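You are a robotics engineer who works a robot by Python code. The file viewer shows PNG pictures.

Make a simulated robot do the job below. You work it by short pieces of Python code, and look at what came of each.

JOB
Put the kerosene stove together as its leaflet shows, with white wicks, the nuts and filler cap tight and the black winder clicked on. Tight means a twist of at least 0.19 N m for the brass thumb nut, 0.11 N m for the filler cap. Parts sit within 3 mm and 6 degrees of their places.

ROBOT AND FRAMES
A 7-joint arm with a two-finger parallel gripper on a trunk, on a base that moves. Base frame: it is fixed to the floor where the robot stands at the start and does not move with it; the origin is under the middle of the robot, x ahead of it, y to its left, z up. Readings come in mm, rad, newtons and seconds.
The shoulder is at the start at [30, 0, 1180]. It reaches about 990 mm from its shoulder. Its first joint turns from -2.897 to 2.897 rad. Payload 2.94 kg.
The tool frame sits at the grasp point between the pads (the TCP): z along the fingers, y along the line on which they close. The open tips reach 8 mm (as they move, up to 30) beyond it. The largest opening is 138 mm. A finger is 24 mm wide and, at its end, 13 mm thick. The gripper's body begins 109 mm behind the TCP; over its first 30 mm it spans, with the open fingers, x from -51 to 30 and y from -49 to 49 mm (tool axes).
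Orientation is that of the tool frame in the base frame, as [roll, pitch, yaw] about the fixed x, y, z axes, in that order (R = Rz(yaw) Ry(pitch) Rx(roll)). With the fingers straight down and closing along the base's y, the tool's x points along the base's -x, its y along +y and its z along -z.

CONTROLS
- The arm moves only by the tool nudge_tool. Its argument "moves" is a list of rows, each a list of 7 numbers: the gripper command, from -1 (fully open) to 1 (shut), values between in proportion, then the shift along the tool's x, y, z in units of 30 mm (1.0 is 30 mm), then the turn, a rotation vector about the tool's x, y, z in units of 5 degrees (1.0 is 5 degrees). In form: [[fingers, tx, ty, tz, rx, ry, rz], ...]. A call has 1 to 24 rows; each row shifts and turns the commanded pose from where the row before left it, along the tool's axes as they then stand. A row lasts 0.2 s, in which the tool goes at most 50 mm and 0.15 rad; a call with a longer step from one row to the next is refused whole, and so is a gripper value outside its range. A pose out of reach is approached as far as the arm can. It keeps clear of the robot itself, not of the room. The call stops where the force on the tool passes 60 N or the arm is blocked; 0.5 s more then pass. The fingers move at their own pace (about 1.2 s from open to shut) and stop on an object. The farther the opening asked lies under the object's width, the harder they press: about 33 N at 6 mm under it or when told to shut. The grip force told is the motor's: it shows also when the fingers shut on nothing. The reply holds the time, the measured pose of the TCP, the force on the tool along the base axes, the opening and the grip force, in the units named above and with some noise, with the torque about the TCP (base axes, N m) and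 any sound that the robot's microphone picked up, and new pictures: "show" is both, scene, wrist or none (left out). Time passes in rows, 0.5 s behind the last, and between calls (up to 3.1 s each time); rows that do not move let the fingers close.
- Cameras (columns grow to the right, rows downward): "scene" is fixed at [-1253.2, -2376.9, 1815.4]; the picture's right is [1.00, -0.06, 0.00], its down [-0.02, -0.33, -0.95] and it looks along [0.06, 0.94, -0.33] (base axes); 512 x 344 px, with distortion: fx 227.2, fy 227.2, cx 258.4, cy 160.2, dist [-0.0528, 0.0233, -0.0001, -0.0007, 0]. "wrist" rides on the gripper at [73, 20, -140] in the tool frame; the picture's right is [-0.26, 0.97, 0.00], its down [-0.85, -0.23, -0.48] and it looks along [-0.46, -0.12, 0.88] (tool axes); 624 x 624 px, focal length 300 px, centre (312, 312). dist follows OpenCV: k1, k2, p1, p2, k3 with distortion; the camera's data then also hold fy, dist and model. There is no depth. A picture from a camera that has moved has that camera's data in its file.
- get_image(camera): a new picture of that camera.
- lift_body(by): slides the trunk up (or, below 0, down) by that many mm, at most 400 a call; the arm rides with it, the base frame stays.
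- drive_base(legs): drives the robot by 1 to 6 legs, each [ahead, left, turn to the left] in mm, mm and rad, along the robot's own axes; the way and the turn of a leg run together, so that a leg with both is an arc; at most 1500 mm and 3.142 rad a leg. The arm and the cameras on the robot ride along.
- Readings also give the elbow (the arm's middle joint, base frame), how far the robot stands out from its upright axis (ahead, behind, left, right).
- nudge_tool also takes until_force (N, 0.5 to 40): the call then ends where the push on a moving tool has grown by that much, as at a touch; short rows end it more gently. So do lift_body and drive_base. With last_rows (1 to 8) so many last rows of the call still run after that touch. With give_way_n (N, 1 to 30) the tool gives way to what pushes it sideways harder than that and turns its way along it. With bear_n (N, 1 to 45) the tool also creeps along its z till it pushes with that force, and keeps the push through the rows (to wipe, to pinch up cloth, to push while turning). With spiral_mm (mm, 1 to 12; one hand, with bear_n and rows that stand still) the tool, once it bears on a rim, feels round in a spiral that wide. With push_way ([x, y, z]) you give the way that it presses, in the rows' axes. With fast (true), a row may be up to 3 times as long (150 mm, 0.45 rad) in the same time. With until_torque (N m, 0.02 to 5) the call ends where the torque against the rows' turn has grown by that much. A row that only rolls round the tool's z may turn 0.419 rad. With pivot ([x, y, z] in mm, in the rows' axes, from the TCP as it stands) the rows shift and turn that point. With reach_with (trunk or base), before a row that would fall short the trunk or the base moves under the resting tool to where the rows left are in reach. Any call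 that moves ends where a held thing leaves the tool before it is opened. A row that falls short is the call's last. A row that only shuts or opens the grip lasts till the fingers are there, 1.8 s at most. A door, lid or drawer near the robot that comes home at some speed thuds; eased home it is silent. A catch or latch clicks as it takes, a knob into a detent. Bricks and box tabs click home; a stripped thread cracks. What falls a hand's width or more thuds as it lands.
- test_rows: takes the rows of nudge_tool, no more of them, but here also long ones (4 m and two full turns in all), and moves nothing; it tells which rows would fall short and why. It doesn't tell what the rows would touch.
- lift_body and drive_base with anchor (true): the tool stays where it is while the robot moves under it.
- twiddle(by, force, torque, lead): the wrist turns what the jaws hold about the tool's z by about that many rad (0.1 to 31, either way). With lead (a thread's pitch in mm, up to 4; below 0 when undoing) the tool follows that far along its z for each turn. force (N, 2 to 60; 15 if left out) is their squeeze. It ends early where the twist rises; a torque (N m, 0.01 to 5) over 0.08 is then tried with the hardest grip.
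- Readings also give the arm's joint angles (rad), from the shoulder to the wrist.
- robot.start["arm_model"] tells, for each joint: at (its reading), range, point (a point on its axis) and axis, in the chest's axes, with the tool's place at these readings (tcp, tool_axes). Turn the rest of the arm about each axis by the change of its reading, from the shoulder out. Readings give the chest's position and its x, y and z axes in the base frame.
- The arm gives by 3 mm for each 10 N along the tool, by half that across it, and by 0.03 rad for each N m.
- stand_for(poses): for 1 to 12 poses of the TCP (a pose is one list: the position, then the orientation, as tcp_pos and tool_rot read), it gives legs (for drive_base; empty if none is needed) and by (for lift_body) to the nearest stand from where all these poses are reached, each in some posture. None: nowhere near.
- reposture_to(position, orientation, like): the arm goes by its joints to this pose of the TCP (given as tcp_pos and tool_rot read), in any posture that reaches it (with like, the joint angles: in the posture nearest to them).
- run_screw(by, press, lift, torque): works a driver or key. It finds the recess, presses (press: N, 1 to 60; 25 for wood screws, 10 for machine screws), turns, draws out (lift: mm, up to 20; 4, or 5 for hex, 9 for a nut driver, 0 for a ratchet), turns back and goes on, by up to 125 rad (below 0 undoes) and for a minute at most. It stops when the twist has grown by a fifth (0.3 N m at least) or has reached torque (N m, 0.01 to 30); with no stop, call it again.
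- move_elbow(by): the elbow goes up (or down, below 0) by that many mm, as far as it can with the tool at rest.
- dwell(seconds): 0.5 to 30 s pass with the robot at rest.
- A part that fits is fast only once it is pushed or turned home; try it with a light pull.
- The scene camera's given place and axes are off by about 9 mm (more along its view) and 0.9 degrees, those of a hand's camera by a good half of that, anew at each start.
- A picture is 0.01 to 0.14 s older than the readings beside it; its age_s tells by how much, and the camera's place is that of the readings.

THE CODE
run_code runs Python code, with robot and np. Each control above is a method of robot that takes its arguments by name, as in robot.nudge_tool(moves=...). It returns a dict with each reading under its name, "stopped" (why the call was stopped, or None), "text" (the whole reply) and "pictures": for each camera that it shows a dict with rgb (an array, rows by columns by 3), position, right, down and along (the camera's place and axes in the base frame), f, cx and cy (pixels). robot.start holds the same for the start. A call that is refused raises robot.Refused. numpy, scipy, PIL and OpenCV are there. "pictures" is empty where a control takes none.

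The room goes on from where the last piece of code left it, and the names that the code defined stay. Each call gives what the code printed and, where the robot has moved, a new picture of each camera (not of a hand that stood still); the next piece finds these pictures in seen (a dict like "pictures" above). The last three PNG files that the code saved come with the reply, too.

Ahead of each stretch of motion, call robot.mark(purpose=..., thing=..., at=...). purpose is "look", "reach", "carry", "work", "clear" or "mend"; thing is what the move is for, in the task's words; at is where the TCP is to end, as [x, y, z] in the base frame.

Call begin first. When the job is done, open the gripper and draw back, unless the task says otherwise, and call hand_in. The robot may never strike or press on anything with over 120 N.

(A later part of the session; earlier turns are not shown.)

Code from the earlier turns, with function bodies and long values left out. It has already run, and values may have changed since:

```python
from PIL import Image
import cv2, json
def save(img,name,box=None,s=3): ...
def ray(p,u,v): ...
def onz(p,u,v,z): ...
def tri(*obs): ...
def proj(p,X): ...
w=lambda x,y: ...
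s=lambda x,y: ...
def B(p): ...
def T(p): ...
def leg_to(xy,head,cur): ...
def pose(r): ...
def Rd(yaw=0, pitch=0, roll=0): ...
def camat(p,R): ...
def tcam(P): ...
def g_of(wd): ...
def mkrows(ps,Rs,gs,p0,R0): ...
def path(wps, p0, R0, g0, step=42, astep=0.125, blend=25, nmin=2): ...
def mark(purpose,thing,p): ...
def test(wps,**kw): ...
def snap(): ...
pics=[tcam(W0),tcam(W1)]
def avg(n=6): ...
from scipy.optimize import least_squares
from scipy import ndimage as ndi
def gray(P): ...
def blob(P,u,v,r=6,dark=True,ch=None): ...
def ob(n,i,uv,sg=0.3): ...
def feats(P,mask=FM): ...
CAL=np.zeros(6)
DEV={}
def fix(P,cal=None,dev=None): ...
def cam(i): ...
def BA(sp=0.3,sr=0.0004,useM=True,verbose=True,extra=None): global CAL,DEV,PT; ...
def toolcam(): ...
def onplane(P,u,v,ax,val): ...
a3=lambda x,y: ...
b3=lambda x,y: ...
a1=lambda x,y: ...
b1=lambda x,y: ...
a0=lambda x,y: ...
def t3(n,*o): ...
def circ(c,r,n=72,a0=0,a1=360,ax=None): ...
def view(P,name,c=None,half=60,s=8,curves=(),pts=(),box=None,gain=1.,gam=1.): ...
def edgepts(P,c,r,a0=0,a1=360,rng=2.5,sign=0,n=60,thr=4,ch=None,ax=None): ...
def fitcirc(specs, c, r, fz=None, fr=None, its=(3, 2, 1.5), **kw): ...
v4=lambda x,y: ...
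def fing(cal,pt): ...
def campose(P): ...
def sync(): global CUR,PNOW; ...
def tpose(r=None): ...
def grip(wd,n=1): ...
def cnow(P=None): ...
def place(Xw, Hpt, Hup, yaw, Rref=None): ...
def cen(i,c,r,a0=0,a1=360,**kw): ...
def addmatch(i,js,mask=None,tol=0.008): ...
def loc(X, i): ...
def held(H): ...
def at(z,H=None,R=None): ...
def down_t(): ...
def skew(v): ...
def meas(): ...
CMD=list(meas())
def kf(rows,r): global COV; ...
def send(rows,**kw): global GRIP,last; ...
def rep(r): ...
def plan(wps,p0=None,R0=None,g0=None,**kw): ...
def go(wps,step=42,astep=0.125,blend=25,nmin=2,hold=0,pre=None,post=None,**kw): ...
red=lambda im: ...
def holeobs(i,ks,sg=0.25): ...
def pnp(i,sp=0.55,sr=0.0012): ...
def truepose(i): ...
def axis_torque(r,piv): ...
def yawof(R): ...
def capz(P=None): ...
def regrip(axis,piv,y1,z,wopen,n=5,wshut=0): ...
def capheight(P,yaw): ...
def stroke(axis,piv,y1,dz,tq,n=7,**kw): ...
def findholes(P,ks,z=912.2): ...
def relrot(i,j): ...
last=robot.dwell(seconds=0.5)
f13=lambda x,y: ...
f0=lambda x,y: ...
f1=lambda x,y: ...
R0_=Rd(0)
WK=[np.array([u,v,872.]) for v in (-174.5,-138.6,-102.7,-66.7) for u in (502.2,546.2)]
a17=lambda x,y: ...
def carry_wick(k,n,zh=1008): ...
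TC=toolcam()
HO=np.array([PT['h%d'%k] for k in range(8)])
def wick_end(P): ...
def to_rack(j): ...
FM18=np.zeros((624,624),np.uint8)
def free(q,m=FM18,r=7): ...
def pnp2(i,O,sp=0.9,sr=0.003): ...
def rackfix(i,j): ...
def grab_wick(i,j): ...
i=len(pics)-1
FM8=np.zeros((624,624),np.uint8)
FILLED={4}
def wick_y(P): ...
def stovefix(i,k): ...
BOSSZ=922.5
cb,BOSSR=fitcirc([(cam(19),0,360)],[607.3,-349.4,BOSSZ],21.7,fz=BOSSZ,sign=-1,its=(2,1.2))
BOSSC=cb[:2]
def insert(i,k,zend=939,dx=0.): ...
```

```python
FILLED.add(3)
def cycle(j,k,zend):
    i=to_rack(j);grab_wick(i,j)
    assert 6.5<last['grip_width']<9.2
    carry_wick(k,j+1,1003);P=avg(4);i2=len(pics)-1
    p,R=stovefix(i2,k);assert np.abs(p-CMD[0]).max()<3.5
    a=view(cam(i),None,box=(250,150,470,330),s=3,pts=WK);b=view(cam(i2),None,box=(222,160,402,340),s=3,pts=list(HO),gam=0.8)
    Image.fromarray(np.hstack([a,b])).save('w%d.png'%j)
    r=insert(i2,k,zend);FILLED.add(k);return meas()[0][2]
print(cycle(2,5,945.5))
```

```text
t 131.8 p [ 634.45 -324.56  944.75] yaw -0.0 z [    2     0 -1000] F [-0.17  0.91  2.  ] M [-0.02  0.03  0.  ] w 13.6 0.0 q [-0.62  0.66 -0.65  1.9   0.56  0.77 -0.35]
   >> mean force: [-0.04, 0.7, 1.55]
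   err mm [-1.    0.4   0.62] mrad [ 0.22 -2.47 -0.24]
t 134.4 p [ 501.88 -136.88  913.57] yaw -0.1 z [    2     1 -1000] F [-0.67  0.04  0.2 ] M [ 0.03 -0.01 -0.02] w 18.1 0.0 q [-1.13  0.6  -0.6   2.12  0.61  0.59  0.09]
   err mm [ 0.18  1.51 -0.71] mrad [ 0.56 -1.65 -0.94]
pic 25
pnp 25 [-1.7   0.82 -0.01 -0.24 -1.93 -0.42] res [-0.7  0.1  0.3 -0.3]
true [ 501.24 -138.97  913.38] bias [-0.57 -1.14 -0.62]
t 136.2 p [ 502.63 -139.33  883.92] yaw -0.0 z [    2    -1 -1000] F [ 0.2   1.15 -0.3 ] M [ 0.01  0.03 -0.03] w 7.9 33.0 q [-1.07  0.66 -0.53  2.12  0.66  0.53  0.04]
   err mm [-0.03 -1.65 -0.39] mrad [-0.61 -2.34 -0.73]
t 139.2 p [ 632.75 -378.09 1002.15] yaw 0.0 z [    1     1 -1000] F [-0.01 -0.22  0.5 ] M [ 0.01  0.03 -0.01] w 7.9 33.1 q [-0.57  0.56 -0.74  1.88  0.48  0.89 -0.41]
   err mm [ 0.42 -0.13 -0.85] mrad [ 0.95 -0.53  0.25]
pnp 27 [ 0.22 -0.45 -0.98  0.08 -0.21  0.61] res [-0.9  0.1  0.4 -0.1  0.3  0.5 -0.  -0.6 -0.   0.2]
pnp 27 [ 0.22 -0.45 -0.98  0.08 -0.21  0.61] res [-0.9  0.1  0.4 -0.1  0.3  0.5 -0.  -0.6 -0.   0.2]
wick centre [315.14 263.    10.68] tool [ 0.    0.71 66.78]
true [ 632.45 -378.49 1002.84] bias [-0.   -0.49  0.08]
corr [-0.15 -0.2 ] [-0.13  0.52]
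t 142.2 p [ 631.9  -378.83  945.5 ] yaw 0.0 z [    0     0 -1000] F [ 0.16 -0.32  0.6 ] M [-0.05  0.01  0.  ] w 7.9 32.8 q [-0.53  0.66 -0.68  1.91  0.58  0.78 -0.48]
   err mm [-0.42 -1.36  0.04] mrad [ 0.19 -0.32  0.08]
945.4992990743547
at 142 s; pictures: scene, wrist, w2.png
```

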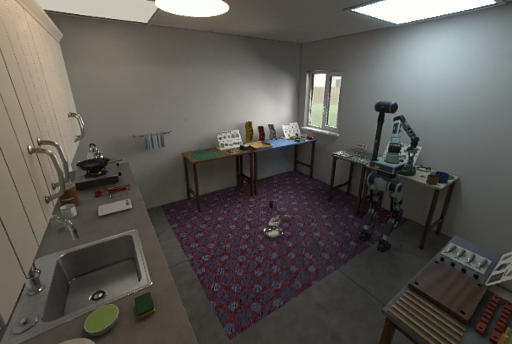

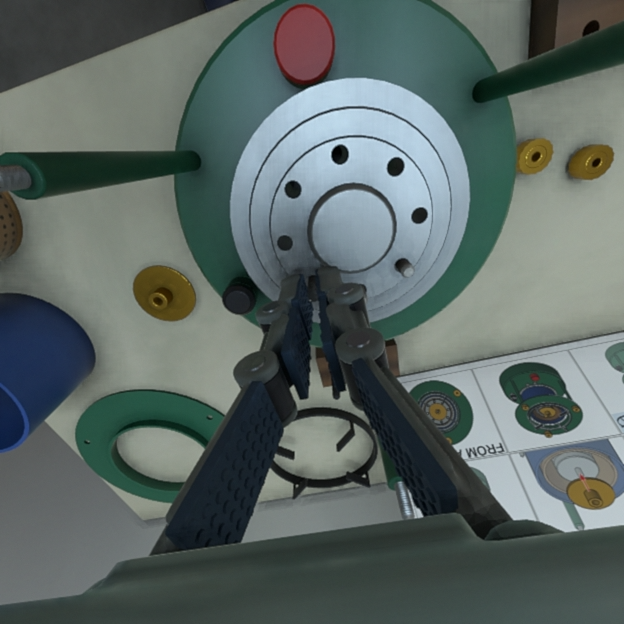

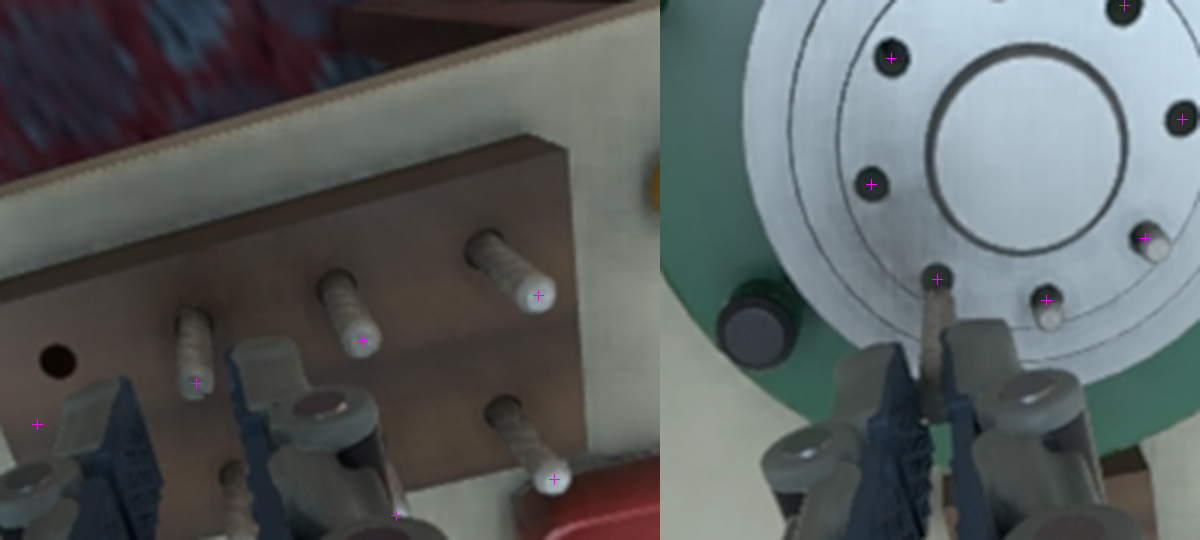

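```python
z=cycle(3,2,945.5);print('==',z);assert z<949
z=cycle(4,6,945.5);print('==',z)
```

```text
t 142.7 p [ 631.99 -378.77  945.5 ] yaw 0.0 z [    0    -1 -1000] F [ 0.81 -0.   -0.9 ] M [-0.03  0.03 -0.03] w 13.7 0.0 q [-0.53  0.66 -0.68  1.91  0.58  0.78 -0.48]
   >> mean force: [-0.17, -0.54, 0.38]
   err mm [-0.22 -1.    0.03] mrad [-0.91 -0.25  0.32]
t 145.3 p [ 546.79 -138.32  915.38] yaw -0.1 z [    0     2 -1000] F [-0.32  0.65  0.4 ] M [-0.01 -0.    0.04] w 17.6 0.1 q [-1.05  0.67 -0.61  1.99  0.61  0.67  0.04]
   err mm [0.63 0.49 1.39] mrad [ 2.55 -0.33 -1.33]
pic 28
pnp 28 [-0.71  1.69  1.7  -1.42 -0.55 -1.38] res [-0.   0.3  0.7 -0.3 -1.1  0.5 -0.3 -0.3  0.  -0.6]
true [ 545.37 -139.01  914.57] bias [-0.96 -0.33  0.23]
t 147.2 p [ 547.2  -137.11  883.29] yaw -0.1 z [   -1     3 -1000] F [ 0.96  0.26 -0.2 ] M [ 0.02 -0.03 -0.01] w 8.1 32.7 q [-1.    0.73 -0.55  1.98  0.66  0.61  0.01]
   err mm [ 0.24  1.22 -0.59] mrad [ 3.37  0.87 -1.25]
t 149.6 p [ 611.67 -312.66 1002.17] yaw -0.0 z [   -1     4 -1000] F [-0.16  0.32  0.3 ] M [-0.01 -0.04  0.  ] w 8.1 32.7 q [-0.75  0.52 -0.76  1.94  0.48  0.87 -0.27]
   err mm [ 1.74 -1.19 -0.83] mrad [ 3.71  1.15 -0.54]
pnp 30 [-0.28  1.18  1.03 -0.81  0.19  0.3 ] res [ 0.  -0.1  0.  -0.5 -0.2  0.4  0.2  0.1]
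pnp 30 [-0.28  1.18  1.03 -0.81  0.19  0.3 ] res [ 0.  -0.1  0.  -0.5 -0.2  0.4  0.2  0.1]
wick centre [313.61 263.    10.83] tool [ 0.   -0.42 67.63]
true [ 611.16 -312.49 1002.65] bias [ 0.88 -0.77 -0.14]
corr [-1.05  1.2 ] [-1.16  0.93]
t 152.6 p [ 609.81 -311.06  945.95] yaw -0.0 z [   -2     3 -1000] F [ 1.2  -0.11  0.8 ] M [-0.05  0.02  0.01] w 8.1 33.2 q [-0.68  0.62 -0.67  1.98  0.57  0.74 -0.34]
   err mm [ 0.69 -0.26  0.38] mrad [ 2.92  1.5  -0.36]
== 945.9547239512096
t 153.4 p [ 609.42 -310.01  945.49] yaw 0.0 z [    1     3 -1000] F [-0.37  0.56 -0.2 ] M [ 0.02 -0.    0.03] w 13.8 0.1 q [-0.69  0.62 -0.67  1.98  0.57  0.74 -0.33]
   >> mean force: [0.09, 0.07, 0.22]
   err mm [ 0.17  0.82 -0.14] mrad [ 2.47 -0.73  0.62]
t 155.8 p [ 502.28 -101.87  914.54] yaw -0.1 z [    1     3 -1000] F [ 0.8  -0.81 -0.4 ] M [ 0.   -0.01 -0.04] w 18.1 0.1 q [-1.19  0.64 -0.61  2.04  0.62  0.64  0.16]
   err mm [0.07 0.68 0.52] mrad [ 2.57 -0.59 -1.  ]
pic 31
pnp 31 [-1.65  1.05 -0.91 -0.5  -0.73  0.09] res [-0.3 -0.1]
true [ 502.22 -103.28  914.23] bias [-0.04 -0.87  0.06]
t 157.7 p [ 501.67 -101.42  882.67] yaw -0.1 z [    0     4 -1000] F [-1.23 -0.33  0.4 ] M [ 0.01 -0.    0.03] w 8.0 33.1 q [-1.15  0.71 -0.56  2.04  0.69  0.58  0.1 ]
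   err mm [-0.56  0.59 -1.3 ] mrad [ 4.14 -0.07 -1.2 ]
t 160.9 p [ 603.85 -387.29 1004.28] yaw 0.0 z [   -2    -2 -1000] F [-0.26 -0.66  0.1 ] M [ 0.02  0.02 -0.02] w 8.0 32.7 q [-0.63  0.51 -0.8   1.98  0.48  0.85 -0.45]
   err mm [-0.87 -0.06  1.28] mrad [-2.08  1.72  0.44]
pnp 33 [-0.64 -0.48  0.07  0.16 -0.3  -0.02] res [-0.9 -0.2  0.3  0.2  0.4  0. ]
pnp 33 [-0.64 -0.48  0.07  0.16 -0.3  -0.02] res [-0.9 -0.2  0.3  0.2  0.4  0. ]
wick centre [313.91 263.    12.18] tool [ 0.   -0.2  67.46]
true [ 604.78 -387.54 1004.  ] bias [ 0.24 -0.33  0.69]
corr [0.   0.79] [-0.04  0.42]
t 163.8 p [ 604.08 -386.7   945.29] yaw 0.0 z [   -3     0 -1000] F [-2.38  0.68  0.4 ] M [-0.02  0.11 -0.01] w 8.0 33.0 q [-0.54  0.61 -0.69  2.01  0.58  0.73 -0.52]
   err mm [-0.42  0.1   0.14] mrad [-0.43  2.69  0.67]
== 945.2919266028382
at 164 s; pictures: scene, wrist, w3.png, w4.png
```

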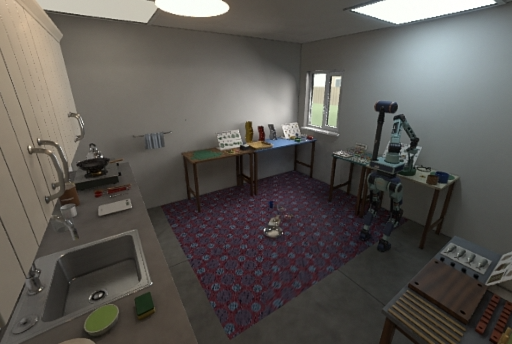

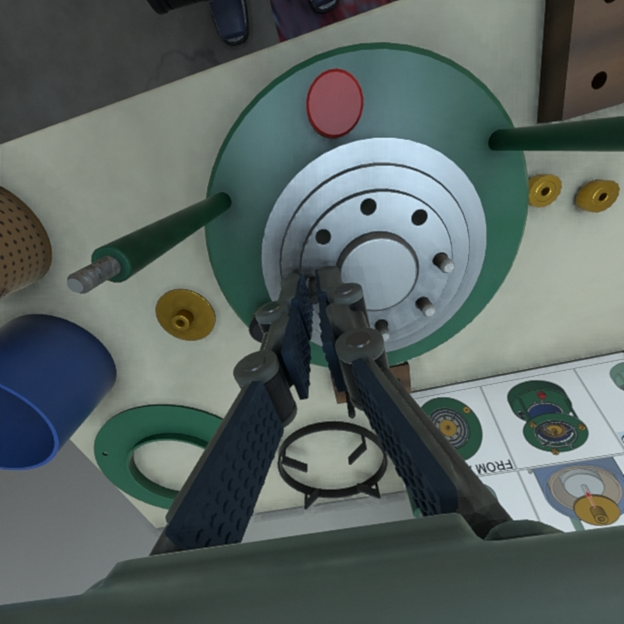

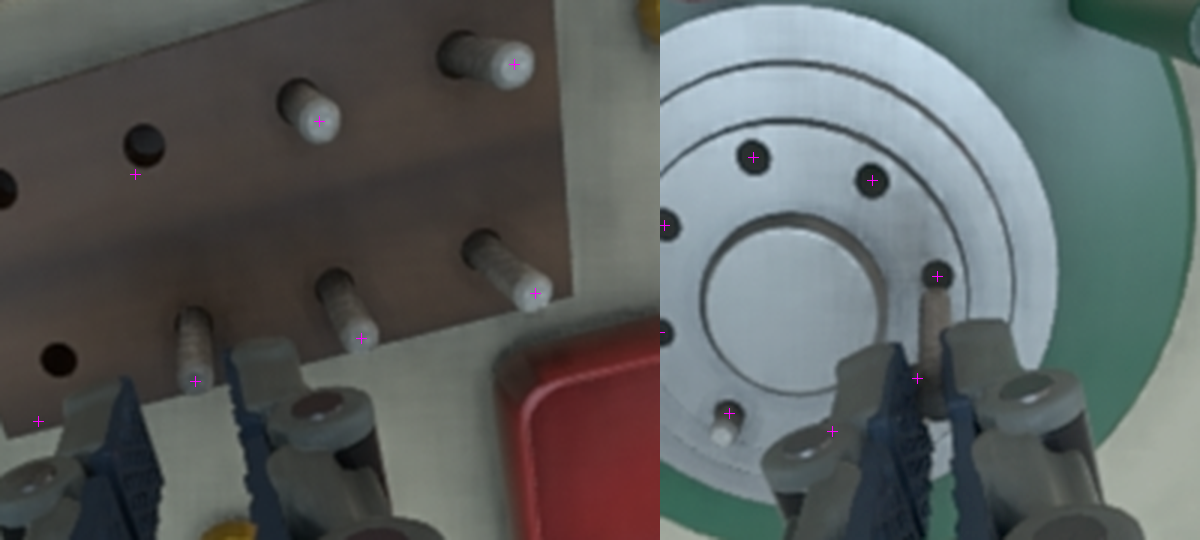

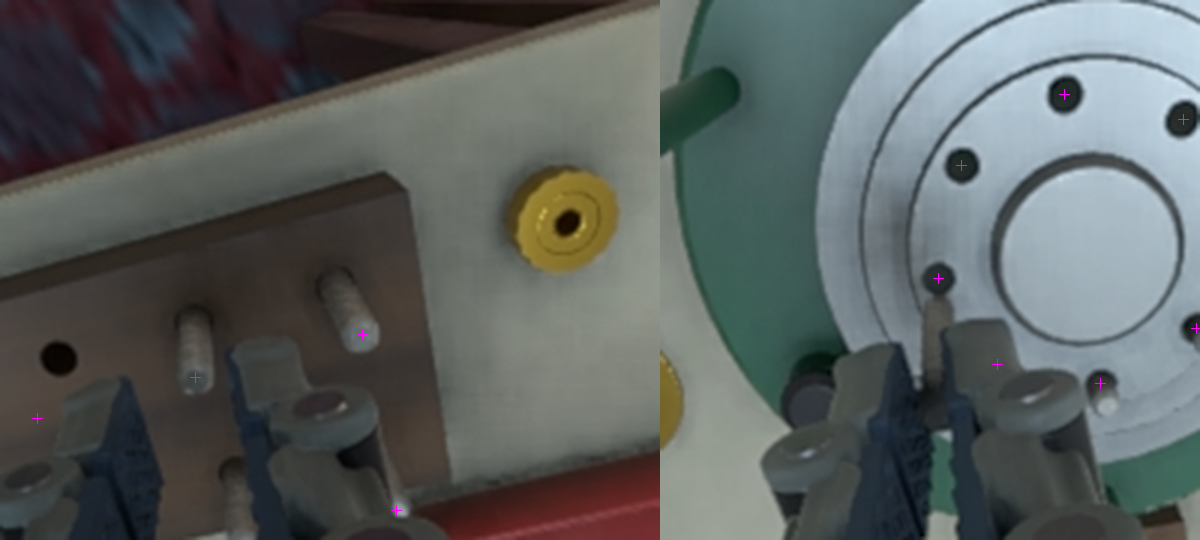

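```python
def rackfix(i,j):
    P=fix(pics[i]);O=[]
    for m,wk in enumerate(WK):
        X=wk if m>=j else wk-[0,0,37.5];q=proj(P,X)
        if m>j and free(q): O.append((X,blob(P,*q,9.5,dark=False)[0],0.6))
        if m<j and free(q,r=3): O.append((X,blob(P,*q,10)[0],0.4))
    return pnp2(i,O)
z=cycle(5,1,945.5);print('==',z);assert z<949
z=cycle(6,7,945.5);print('==',z)
```

```text
t 164.3 p [ 605.21 -387.01  945.08] yaw -0.0 z [   -3    -1 -1000] F [-0.08 -0.53 -0.3 ] M [0.   0.01 0.  ] w 13.3 0.1 q [-0.54  0.61 -0.69  2.01  0.58  0.73 -0.52]
   >> mean force: [-0.62, -0.66, 0.06]
   err mm [ 0.78 -0.23 -0.1 ] mrad [-0.51  2.89 -0.32]
t 167.1 p [ 545.71 -102.54  913.89] yaw -0.2 z [   -2     2 -1000] F [-1.06  0.96  0.1 ] M [ 0.04 -0.03 -0.02] w 17.7 0.0 q [-1.13  0.72 -0.64  1.92  0.64  0.72  0.11]
   err mm [-0.61  0.21 -0.09] mrad [ 1.68  1.26 -2.95]
pic 34
pnp 34 [ 0.15  1.6   0.38 -0.45 -0.09 -0.09] res [-0.1  0.2  0.3  0.1 -0.2 -0.1  0.3 -0.9 -0.4  0.5]
true [ 545.18 -102.72  913.97] bias [-1.05 -0.02 -0.03]
t 168.9 p [ 547.3  -102.44  885.39] yaw -0.2 z [   -3     2 -1000] F [-0.48  0.16 -0.1 ] M [ 0.02 -0.    0.01] w 8.0 32.9 q [-1.08  0.77 -0.58  1.91  0.68  0.67  0.07]
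   err mm [0.26 0.24 1.38] mrad [ 2.47  3.31 -3.03]
t 171.8 p [ 583.67 -320.98 1004.23] yaw -0.1 z [    1    -3 -1000] F [0.46 1.   0.9 ] M [-0.01 -0.02  0.01] w 8.0 33.3 q [-0.81  0.46 -0.82  2.05  0.45  0.82 -0.27]
   err mm [ 1.35 -0.31  1.23] mrad [-2.89 -0.8  -1.  ]
circle [ 607.52 -350.39  922.5 ] r 21.62 n [32] med px 0.12
pnp 36 [ 2.25  0.55 -0.53 -0.41  0.73  0.21] res [-0.3 -0.5  0.4 -3.2  0.   1.1]
circle [ 607.52 -350.39  922.5 ] r 21.62 n [32] med px 0.12
pnp 36 [ 2.25  0.55 -0.53 -0.41  0.73  0.21] res [-0.3 -0.5  0.4 -3.2  0.   1.1]
wick centre [314.79 263.    10.53] tool [ 0.    0.45 66.97]
true [ 583.58 -320.44 1004.58] bias [1.01 0.26 1.33]
corr [-1.19 -0.55] [-1.23 -0.19]
t 174.6 p [ 581.91 -320.61  944.85] yaw 0.0 z [    2    -3 -1000] F [0.36 0.02 0.6 ] M [ 0.01 -0.    0.01] w 8.0 32.4 q [-0.73  0.57 -0.72  2.08  0.59  0.69 -0.38]
   err mm [0.57 0.27 0.01] mrad [-3.36 -1.9   0.67]
== 944.8470067325036
t 175.1 p [ 581.84 -320.74  944.85] yaw 0.0 z [    3    -2 -1000] F [-1.05  0.37 -0.1 ] M [ 0.01 -0.03  0.  ] w 13.7 0.0 q [-0.73  0.57 -0.72  2.08  0.59  0.69 -0.38]
   >> mean force: [0.07, 0.41, 0.13]
   err mm [ 0.39  0.09 -0.01] mrad [-1.93 -2.74  0.48]
t 178.0 p [502.11 -67.21 915.63] yaw -0.1 z [    3    -3 -1000] F [-0.97 -0.48  0.2 ] M [-0.   -0.02  0.01] w 17.8 0.0 q [-1.27  0.7  -0.65  1.96  0.64  0.7   0.22]
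   err mm [-0.15 -0.52  1.7 ] mrad [-2.79 -2.69 -1.97]
pic 37
pnp 37 [-0.69  0.83  0.1  -0.28 -0.3   0.02] res [-0.1  0.1  0.4 -0.  -0.4 -0.1]
true [501.66 -67.88 915.33] bias [-0.6  -1.11  1.09]
t 179.9 p [501.92 -65.84 884.49] yaw -0.1 z [    3    -2 -1000] F [-0.13 -0.62  0.2 ] M [ 0.03 -0.01  0.03] w 8.1 32.6 q [-1.22  0.76 -0.58  1.96  0.68  0.64  0.19]
   err mm [-0.76 -0.02  1.04] mrad [-1.93 -2.52 -2.17]
t 183.2 p [ 578.55 -374.12 1002.5 ] yaw 0.0 z [    0    -1 -1000] F [-0.2   0.46  0.  ] M [ 0.02 -0.02  0.03] w 8.1 32.6 q [-0.71  0.45 -0.85  2.07  0.46  0.81 -0.42]
   err mm [-0.13  0.22 -0.5 ] mrad [-0.59 -0.07  0.78]
circle [ 606.81 -349.65  922.5 ] r 21.62 n [37] med px 0.06
pnp 39 [ 0.44 -0.19  0.51 -0.24  0.19  0.94] res [-0.3 -2.1  0.2  0.7]
circle [ 606.81 -349.65  922.5 ] r 21.62 n [37] med px 0.06
pnp 39 [ 0.44 -0.19  0.51 -0.24  0.19  0.94] res [-0.3 -2.1  0.2  0.7]
wick centre [315.51 263.    10.67] tool [ 0.    0.98 66.57]
true [ 578.4  -375.04 1003.44] bias [-0.27 -0.73  0.53]
corr [ 0.2  -0.27] [0.25 0.7 ]
t 184.9 p [ 579.49 -374.4   984.75] yaw 0.0 z [    0    -1 -1000] F [-0.28  0.51 -0.4 ] M [-0.01 -0.03  0.  ] w 8.1 33.1 q [-0.68  0.48 -0.81  2.09  0.5   0.77 -0.45]
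   >> stopped in row 5: the force on the tool changed by as much as was asked; the commanded pose now lies on the row's line, as far along as the tool got
== 984.7451966129781
at 185 s; pictures: scene, wrist, w5.png, w6.png
```

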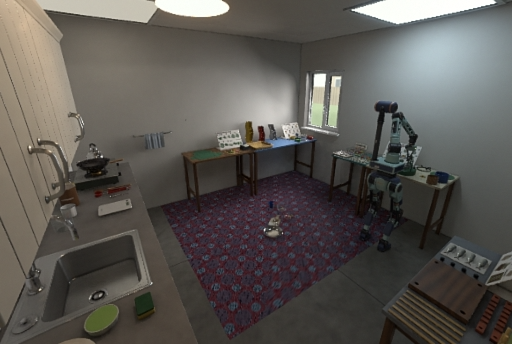

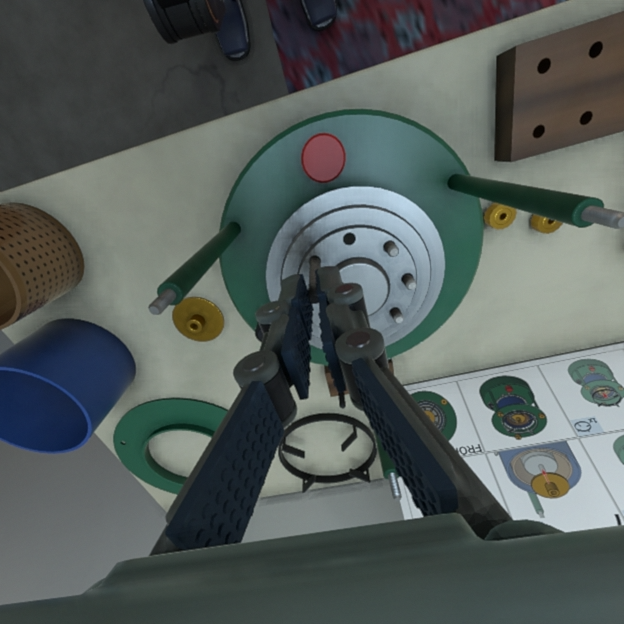

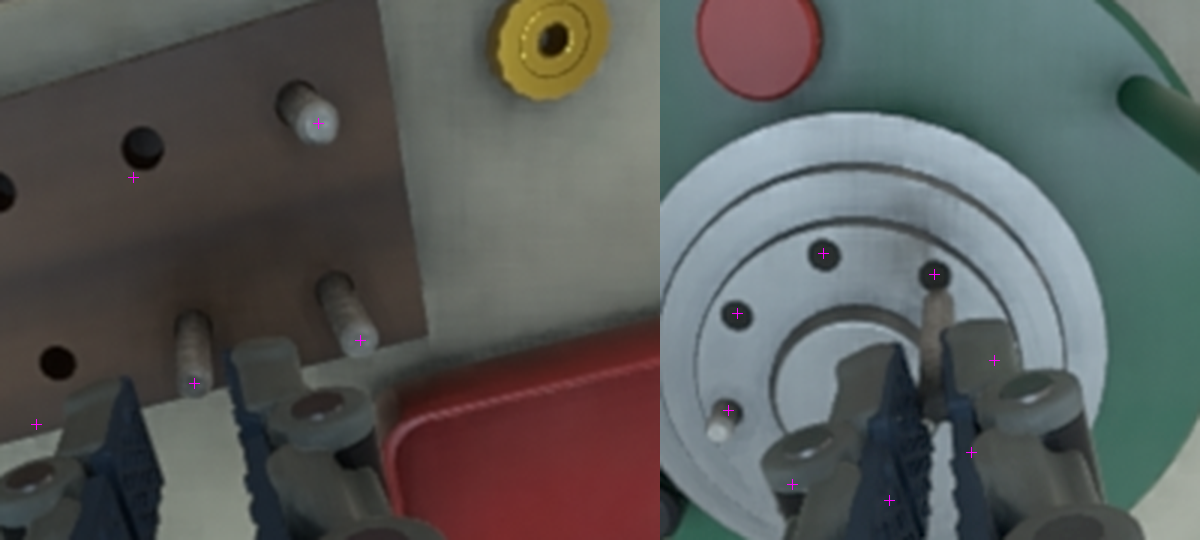

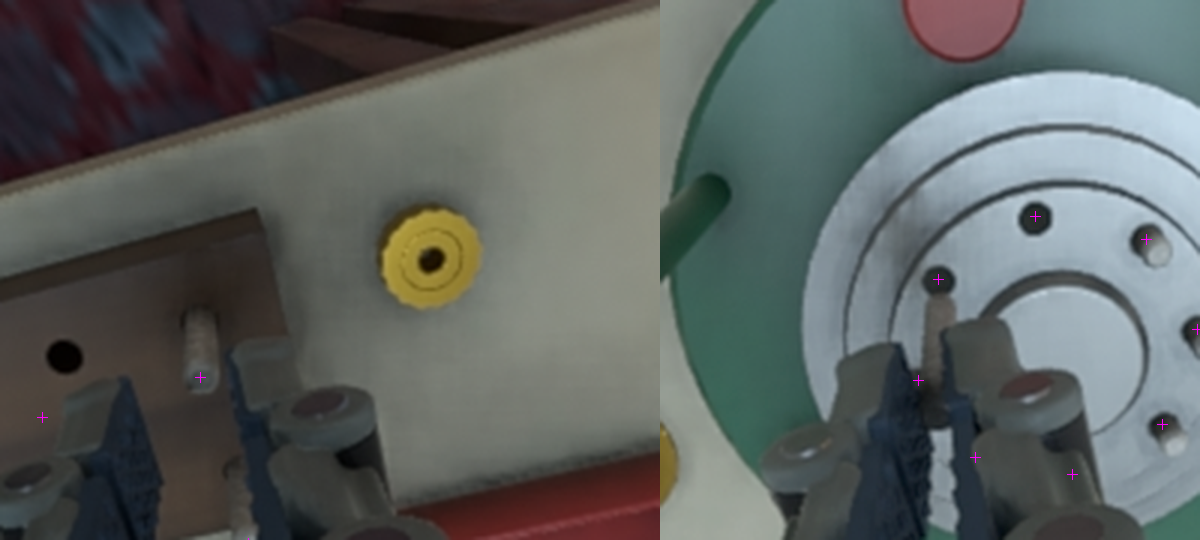

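```python
FILLED.discard(7)
P=avg(6);i=len(pics)-1;print(i)
p,R=stovefix(i,7);print(p)
view(cam(i),'a.png',box=(290,236,340,286),s=20,curves=[circ(HO[7],4.32,40)],gam=0.7)
a=view(cam(39),None,box=(295,240,335,280),s=14,curves=[circ(HO[7],4.32,40)],gam=0.7);b=view(cam(36),None,box=(295,240,335,280),s=14,curves=[circ(HO[1],4.32,40)],gam=0.7)
Image.fromarray(np.hstack([a,b])).save('b.png')
```

```text
40
circle [ 607.81 -348.8   922.5 ] r 21.62 n [33] med px 0.10
pnp 40 [-0.28  0.87 -1.34 -0.71 -0.26  0.38] res [ 0.3 -0.8 -0.3  0.5]
[ 578.98 -374.77  984.91]
a.png box (290, 236, 340, 286) s 20
at 185 s; pictures: a.png, b.png
```

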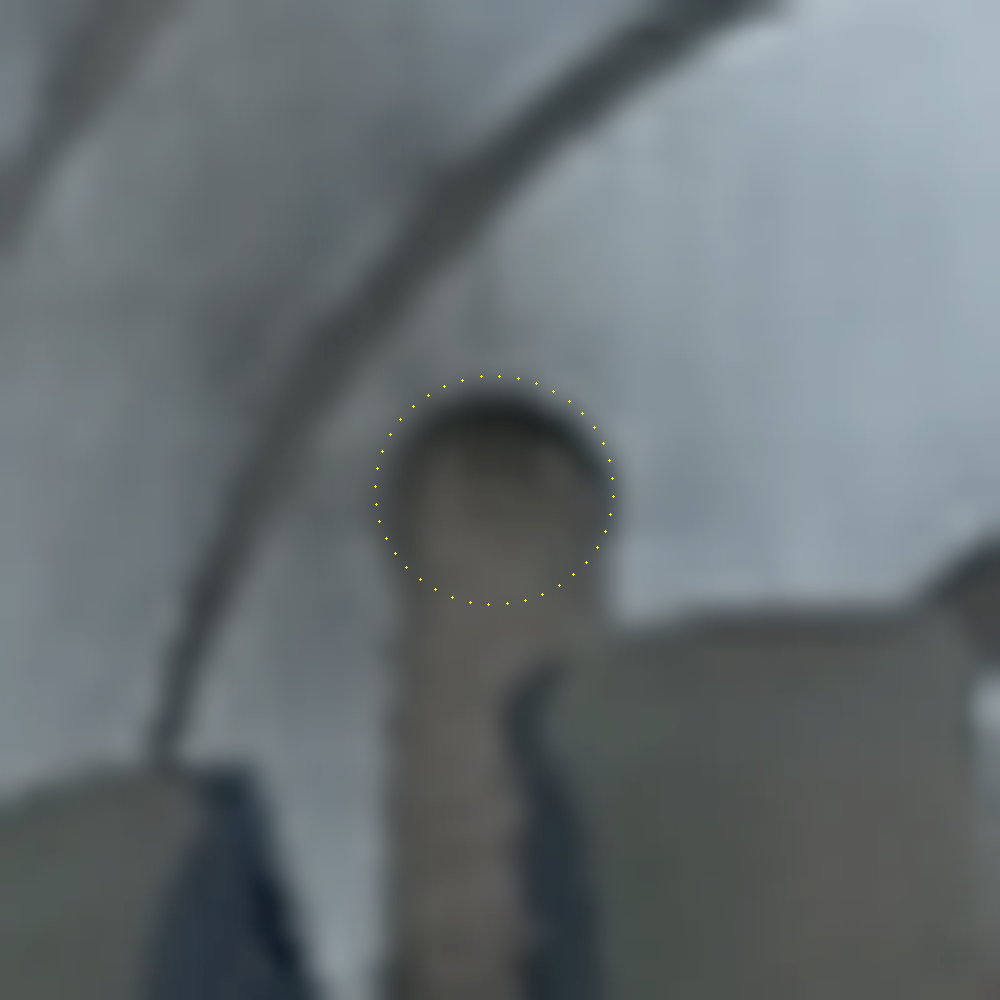

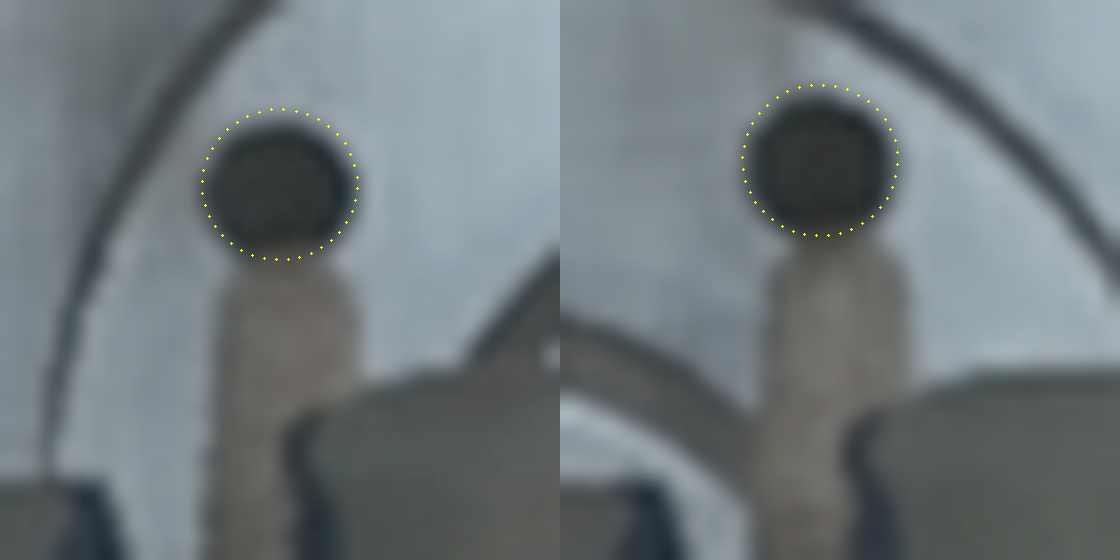

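```python
c=CMD[0].copy()
mark('carry','white wick 7',[HO[7][0],HO[7][1],945.5])
r=go([(c+[-0.9,0,0.3],R0_,1),(c+[-0.9,0,-8],R0_,1),([c[0]-0.6,c[1]+0.6,964],R0_,1),([c[0]-0.4,c[1]+0.8,945.5],R0_,1)],step=4.5,blend=0.5,until_force=5)
```

```text
t 187.4 p [ 578.93 -373.88  945.99] yaw 0.0 z [    0    -1 -1000] F [-0.13 -0.62  0.3 ] M [-0.02  0.01 -0.02] w 8.1 32.5 q [-0.61  0.56 -0.72  2.1   0.58  0.69 -0.51]
   err mm [-0.16 -0.28  0.49] mrad [-1.28  0.23  0.81]
at 187 s; pictures: scene, wrist
```

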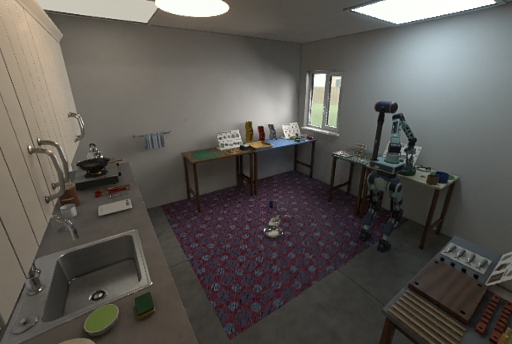

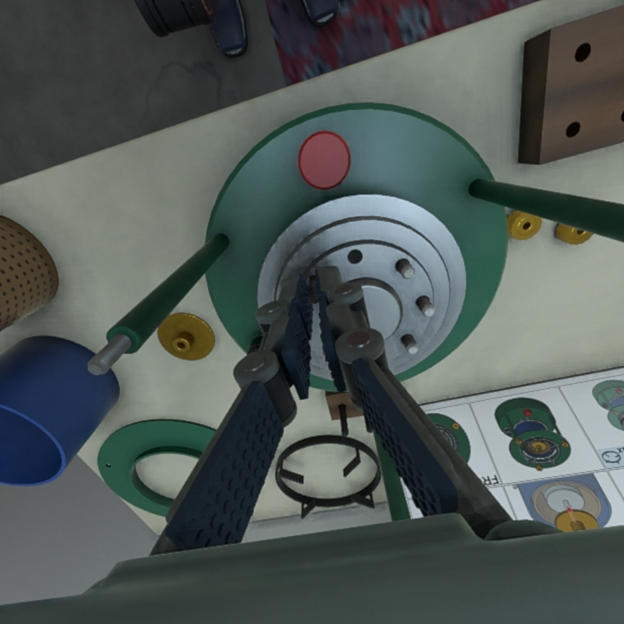

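```python
FILLED.add(7)
def stovefix(i,k):
    P=fix(pics[i]);O=[]
    c_,r_=fitcirc([(P,60,300)],HO[k],4.2,fz=HO[k][2],fr=4.2,sign=1,its=(3.5,2,1.2));O.append((HO[k],proj(P,c_),0.15))
    c_,r_=fitcirc([(P,0,360)],[607.4,-349.4,BOSSZ],BOSSR,fz=BOSSZ,fr=BOSSR,sign=-1,its=(4,2,1.2));O.append((np.array([*BOSSC,BOSSZ]),proj(P,c_),0.6))
    return pnp2(i,O)
z=cycle(7,0,940.5);print('==',z)
```

```text
t 187.9 p [ 578.79 -373.91  946.25] yaw 0.0 z [    0    -2 -1000] F [ 0.17 -0.1   0.2 ] M [-0.01 -0.02 -0.02] w 13.6 0.1 q [-0.61  0.56 -0.72  2.1   0.58  0.68 -0.51]
   >> mean force: [-0.11, 0.25, 0.2]
   err mm [-0.22 -0.16  0.5 ] mrad [-1.4  -0.11  0.67]
t 190.9 p [545.5  -67.1  914.48] yaw 0.0 z [    0    -3 -1000] F [ 0.32  0.16 -0.6 ] M [-0.03 -0.01  0.01] w 17.6 0.1 q [-1.18  0.76 -0.64  1.84  0.64  0.76  0.18]
   err mm [-0.6  -0.33  0.36] mrad [-2.54 -0.21  0.72]
pic 41
pnp 41 [-0.57  2.04  5.04 -2.22 -0.32 -0.18] res [ 0.2  0.4  0.4  0.1 -0.2  0.1  0.1 -0.  -0.5 -0.  -0.2 -0.7]
true [543.27 -67.29 914.75] bias [-2.6  -0.42  0.55]
t 192.7 p [547.7  -66.01 883.54] yaw 0.0 z [   -1    -2 -1000] F [-0.1  -0.17  0.5 ] M [ 0.03 -0.01  0.  ] w 7.9 32.6 q [-1.14  0.82 -0.59  1.83  0.67  0.71  0.16]
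   err mm [-0.58  0.35 -0.19] mrad [-1.7  0.8  0. ]
t 195.8 p [ 569.49 -346.43 1002.27] yaw 0.0 z [   -1     1 -1000] F [ 1.38 -0.21  0.1 ] M [ 0.03  0.04 -0.01] w 7.9 33.0 q [-0.79  0.43 -0.85  2.1   0.46  0.8  -0.35]
   err mm [ 0.08  0.38 -0.73] mrad [1.2  1.41 0.71]
circle [ 569.3  -345.78  913.5 ] r 4.20 n [60] med px 0.06
circle [ 606.28 -347.44  922.5 ] r 21.62 n [12] med px 0.28
pnp 43 [-1.33 -0.29 -1.06 -0.01 -0.64  0.21] res [ 0.1 -0.2 -1.2  1.6]
circle [ 569.3  -345.78  913.5 ] r 4.20 n [60] med px 0.06
circle [ 606.28 -347.44  922.5 ] r 21.62 n [12] med px 0.28
pnp 43 [-1.33 -0.29 -1.06 -0.01 -0.64  0.21] res [ 0.1 -0.2 -1.2  1.6]
wick centre [314.5  263.    10.77] tool [ 0.    0.24 67.13]
true [ 569.48 -347.13 1001.89] bias [ 0.03 -0.39 -0.92]
corr [0.03 0.06] [-0.03  0.31]
t 198.7 p [ 569.39 -345.96  941.18] yaw 0.0 z [   -1     1 -1000] F [ 0.32  0.16 -0.4 ] M [-0.02  0.03  0.  ] w 7.9 33.0 q [-0.67  0.55 -0.71  2.13  0.59  0.66 -0.46]
   err mm [-0.02  0.47  0.22] mrad [0.86 0.66 0.02]
== 941.1769637091588
at 199 s; pictures: scene, wrist, w7.png
```

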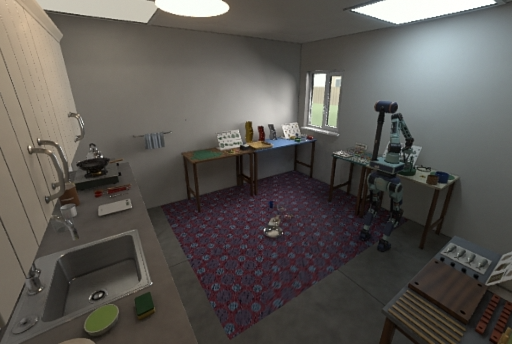

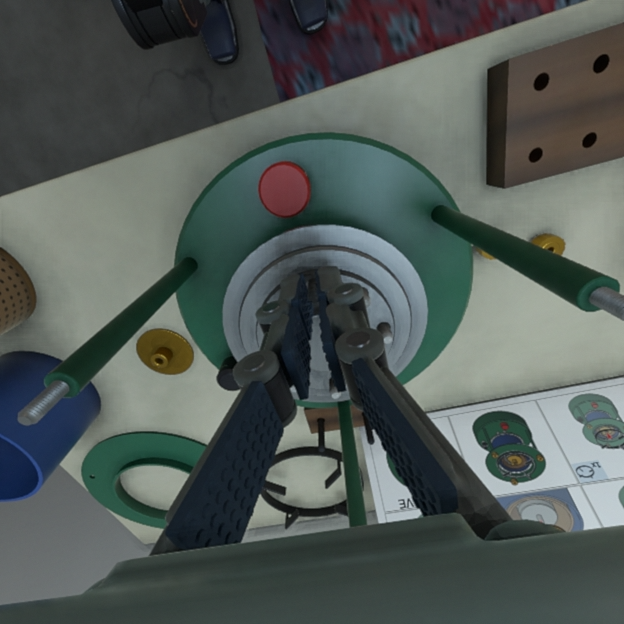

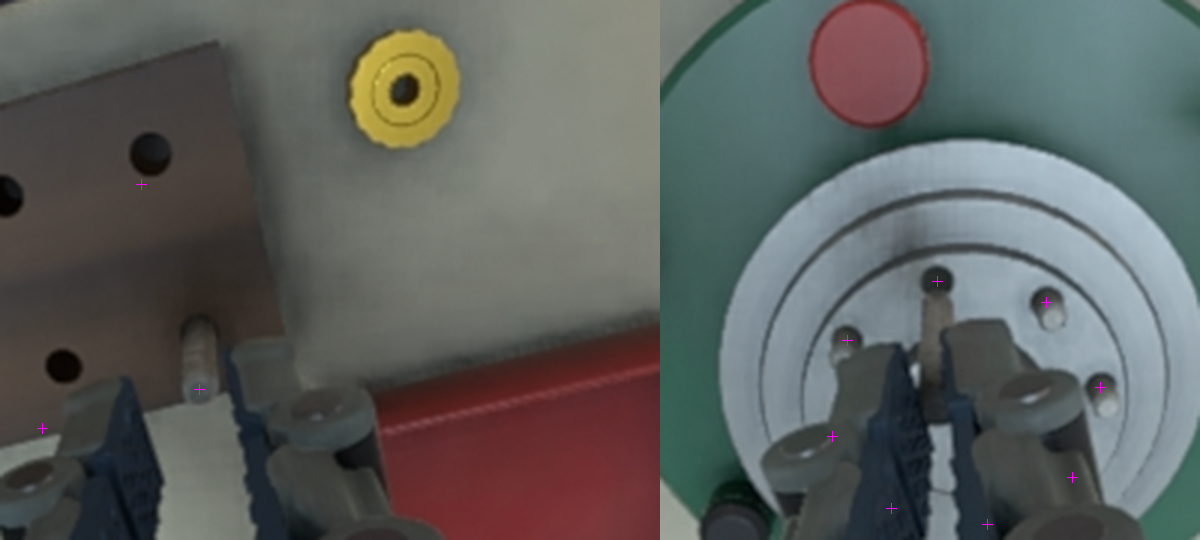

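```python
ob('pin',3,b3(892,806),0.5)
X0=onz(cam(3),*b3(892,806),895)
ims=[view(cam(i),None,X0,55,5,pts=[X0]) for i in (17,22,25,41)]
Image.fromarray(np.vstack([np.hstack(ims[:2]),np.hstack(ims[2:])])).save('a.png')
for i in (17,22,25,41):
    q=proj(cam(i),X0);print(i,int(np.clip(q[0]-55,0,514)),int(np.clip(q[1]-55,0,514)))
print(X0)
```

```text
17 514 430
22 514 407
25 491 442
41 405 427
[751.99   7.52 895.  ]
at 199 s; pictures: a.png
```

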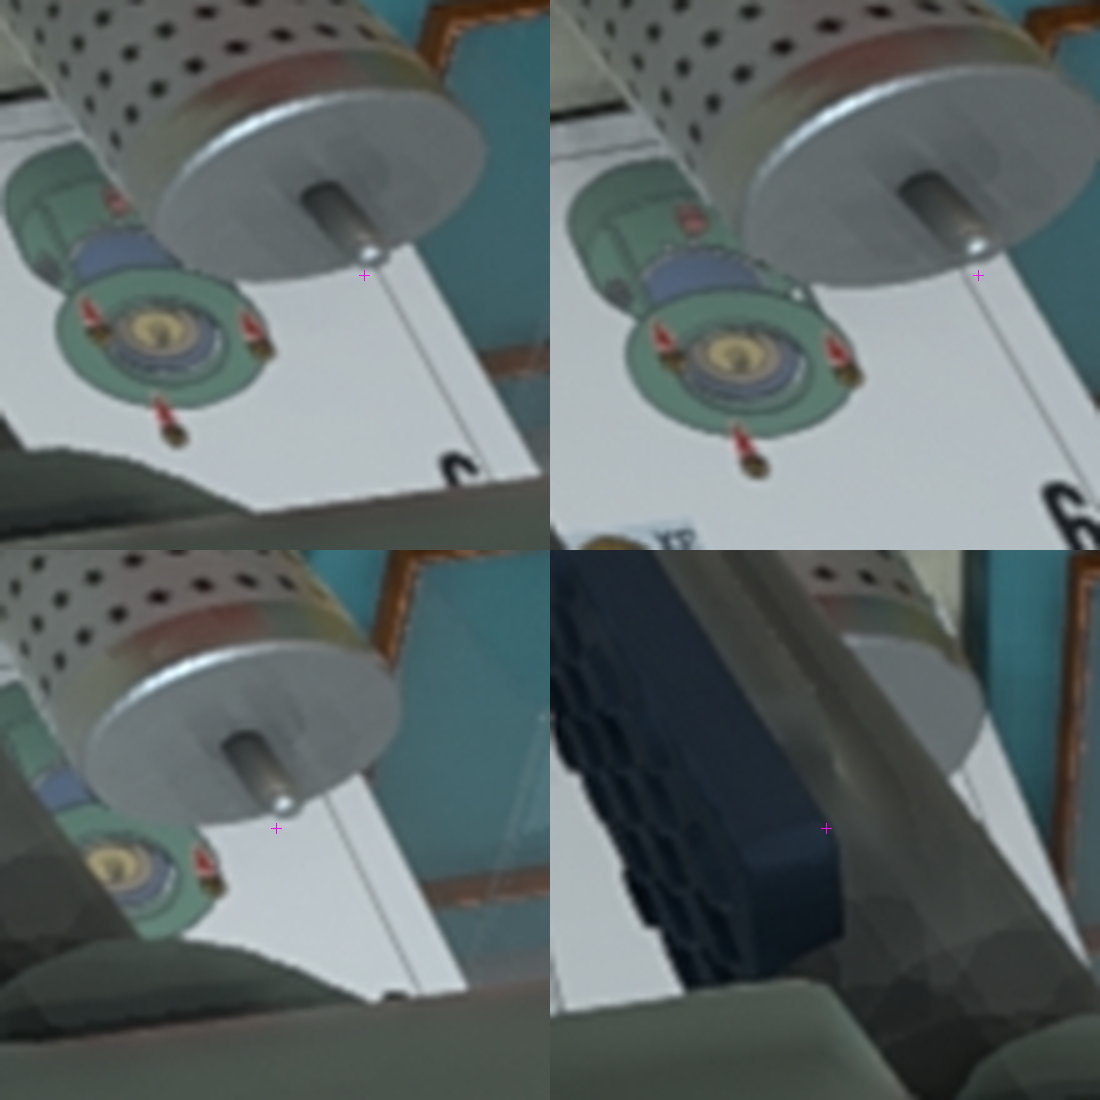

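```python
for i in (17,): pnp(17,sp=0.9,sr=0.004)
PIN=t3('pin',(3,b3(892,806)),(17,(514+372/5,430+256/5)),(22,(514+(978-550)/5,407+248/5)),(25,(491+286/5,442+(805-550)/5)))
ci,ri=fitcirc([(cam(3),-60,130),(cam(17),-40,120),(cam(22),-40,120),(cam(25),-40,120)],PIN-[0,0,14],27,its=(6,3,2))
# burner steps
C0=np.array([607.3,-349.4])
for z,r in ((901.5,70),(907.5,58),(913.8,47)):
    fitcirc([(cam(19),90,330),(cam(20),90,330),(cam(22),120,220),(cam(17),120,220)],[*C0,z],r,sign=-1,its=(3,2,1.2))
# brown and blue sleeves
print(onz(cam(1),*a1(268,485),885),onz(cam(0),*a0(152,943),885),onz(cam(1),*a1(340,868),895),onz(cam(0),*a0(250,1058),895))
cbr,rbr=fitcirc([(cam(1),0,360),(cam(0),0,360)],t3('brown',(1,a1(268,485)),(0,a0(152,943))),52,its=(4,3,2),sign=-1)
cbl,rbl=fitcirc([(cam(1),90,380),(cam(0),0,360)],t3('blue',(1,a1(340,868)),(0,a0(250,1058))),62,its=(4,3,2),sign=1)
view(cam(1),'a.png',box=(130,160,280,370),s=5,curves=[circ(cbr,rbr),circ(cbl,rbl),circ([*cbr[:2],804.5],rbr),circ([*cbl[:2],804.5],rbl)])
view(cam(22),'b.png',box=(484,350,624,480),s=6,curves=[circ(ci,ri),circ([*ci[:2],804.5],ri)])
```

```text
pnp 17 [-1.68 -0.35 -0.38 -0.09 -0.59 -0.14] res [-0.2 -0.4 -0.  -0.1  0.1  0.3 -0.2 -0.1  0.3  0.1 -0.1  0.2 -0.  -0. ]
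pin [754.34  12.14 890.11] [0.3  0.69 0.67 0.25]
circle [755.96  12.57 876.99] r 29.25 n [57, 58, 43, 53] med px 0.57
circle [ 607.32 -349.41  902.1 ] r 69.95 n [59, 59, 4, 58] med px 0.17
circle [ 607.53 -349.47  905.3 ] r 57.51 n [60, 59, 24, 50] med px 0.15
circle [ 607.06 -348.07  913.75] r 45.60 n [45, 46, 53, 23] med px 0.18
[ 520.49 -673.13  885.  ] [ 523.71 -672.97  885.  ] [ 662.11 -709.95  895.  ] [ 666.44 -710.72  895.  ]
brown [ 520.86 -670.62  888.53] [1.1 1.1]
circle [ 523.81 -674.48  888.42] r 51.23 n [24, 33] med px 0.14
blue [ 660.62 -706.22  900.07] [1.16 1.16]
circle [ 667.88 -712.23  897.66] r 59.57 n [30, 60] med px 0.16
a.png box (130, 160, 280, 370) s 5
b.png box (484, 350, 624, 480) s 6
at 199 s; pictures: a.png, b.png
```

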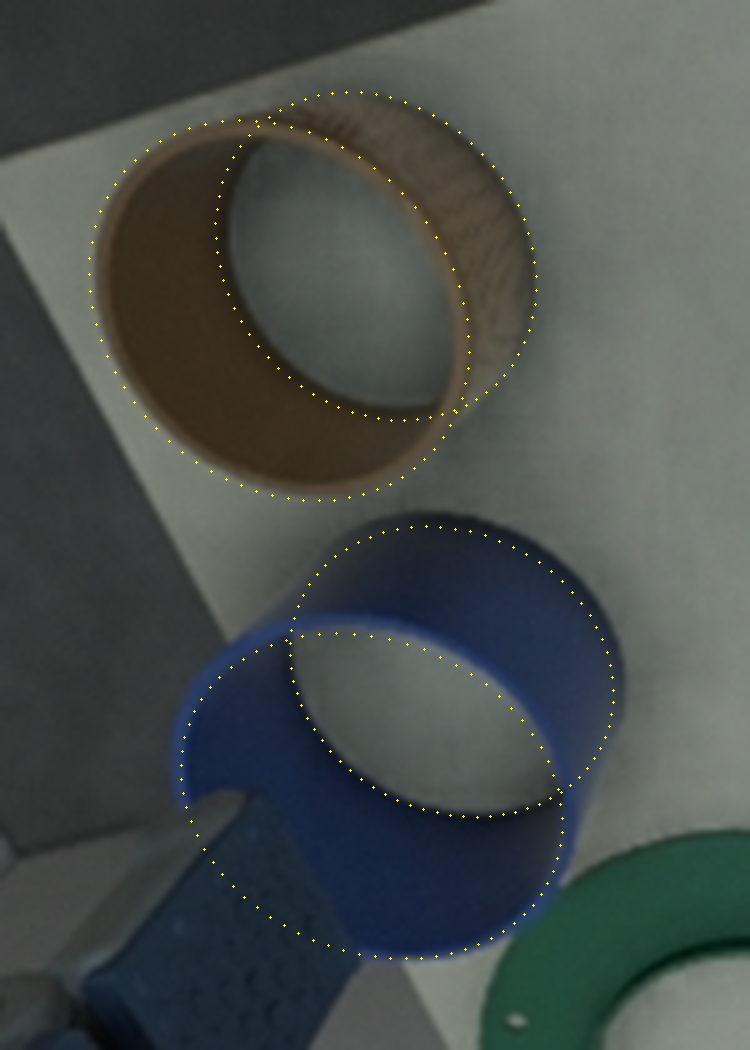

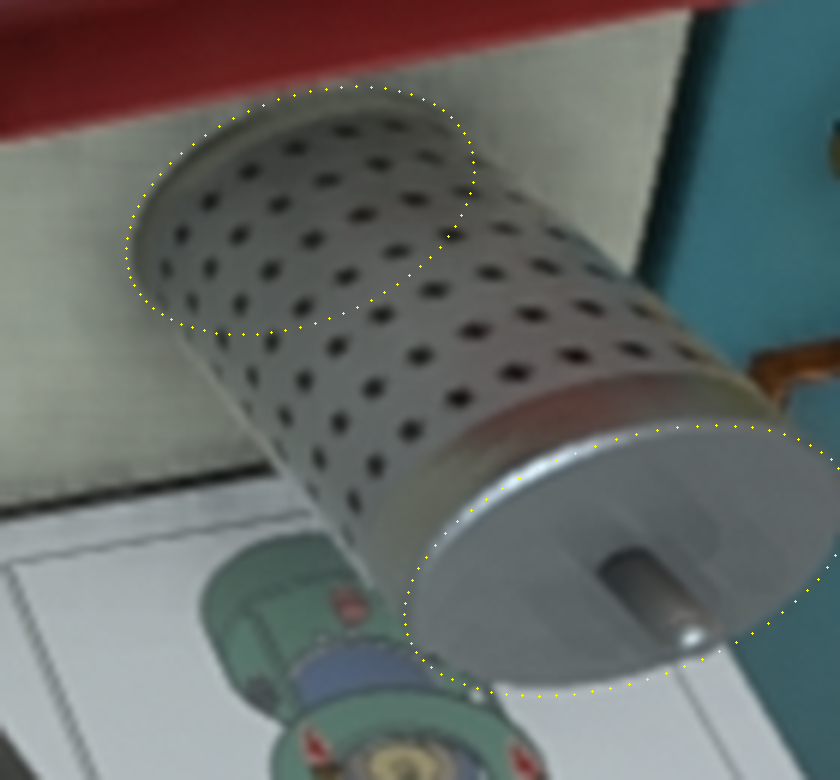

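```python
p=CMD[0].copy()
mark('clear','white wick 8',p+[0,0,30]);grip(14)
Ri=Rd(30,15);ci=np.array([754.5,12.2,877.]);pi_=ci+[0,0,-10]-Ri[:,2]*12
mark('reach','grey inner sleeve',pi_)
go([(p+[0,0,28],R0_,g_of(14)),([640,-300,1022],Rd(8,2),g_of(55))],blend=15,step=36)
P=avg(4);iw=len(pics)-1;print(iw)
test([([700,-120,1000],Rd(22,10),g_of(76)),(pi_-Ri[:,2]*62,Ri,g_of(76)),(pi_,Ri,g_of(76))])
P=fix(pics[iw]);c_,r_=fitcirc([(P,0,360)],[*BOSSC,BOSSZ],BOSSR,fz=BOSSZ,fr=BOSSR,sign=-1,its=(4,2,1.2));pnp2(iw,[(np.array([*BOSSC,BOSSZ]),proj(P,c_),0.15)])
view(cam(iw),'a.png',[*C0,914],75,7,pts=[h+[0,0,13.6] for h in HO],curves=[circ(h,4.3,24) for h in HO])
```

```text
t 199.3 p [ 569.28 -345.97  941.39] yaw -0.0 z [    0     1 -1000] F [ 0.03  0.45 -0.8 ] M [0.   0.02 0.02] w 13.5 0.2 q [-0.67  0.55 -0.71  2.13  0.59  0.66 -0.46]
   >> mean force: [0.07, 0.07, 0.1]
   err mm [-0.12  0.36  0.39] mrad [ 0.96  0.35 -0.03]
t 200.8 p [ 639.54 -299.46 1022.47] yaw 8.0 z [   29     2 -1000] F [-0.52  0.3  -0.3 ] M [ 0.    0.   -0.03] w 54.9 0.0 q [-0.76  0.54 -0.77  1.85  0.47  0.92 -0.37]
   err mm [-0.46  0.54  0.47] mrad [-2.88  5.35  0.57]
44
every row is in reach
circle [ 608.25 -348.58  922.5 ] r 21.62 n [60] med px 0.17
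pnp 44 [-1.06  1.63 -0.54 -0.7  -0.42 -0.01] res [-0.1 -0.1]
a.png box (170, 136, 320, 286) s 7
at 201 s; pictures: scene, wrist, a.png
```

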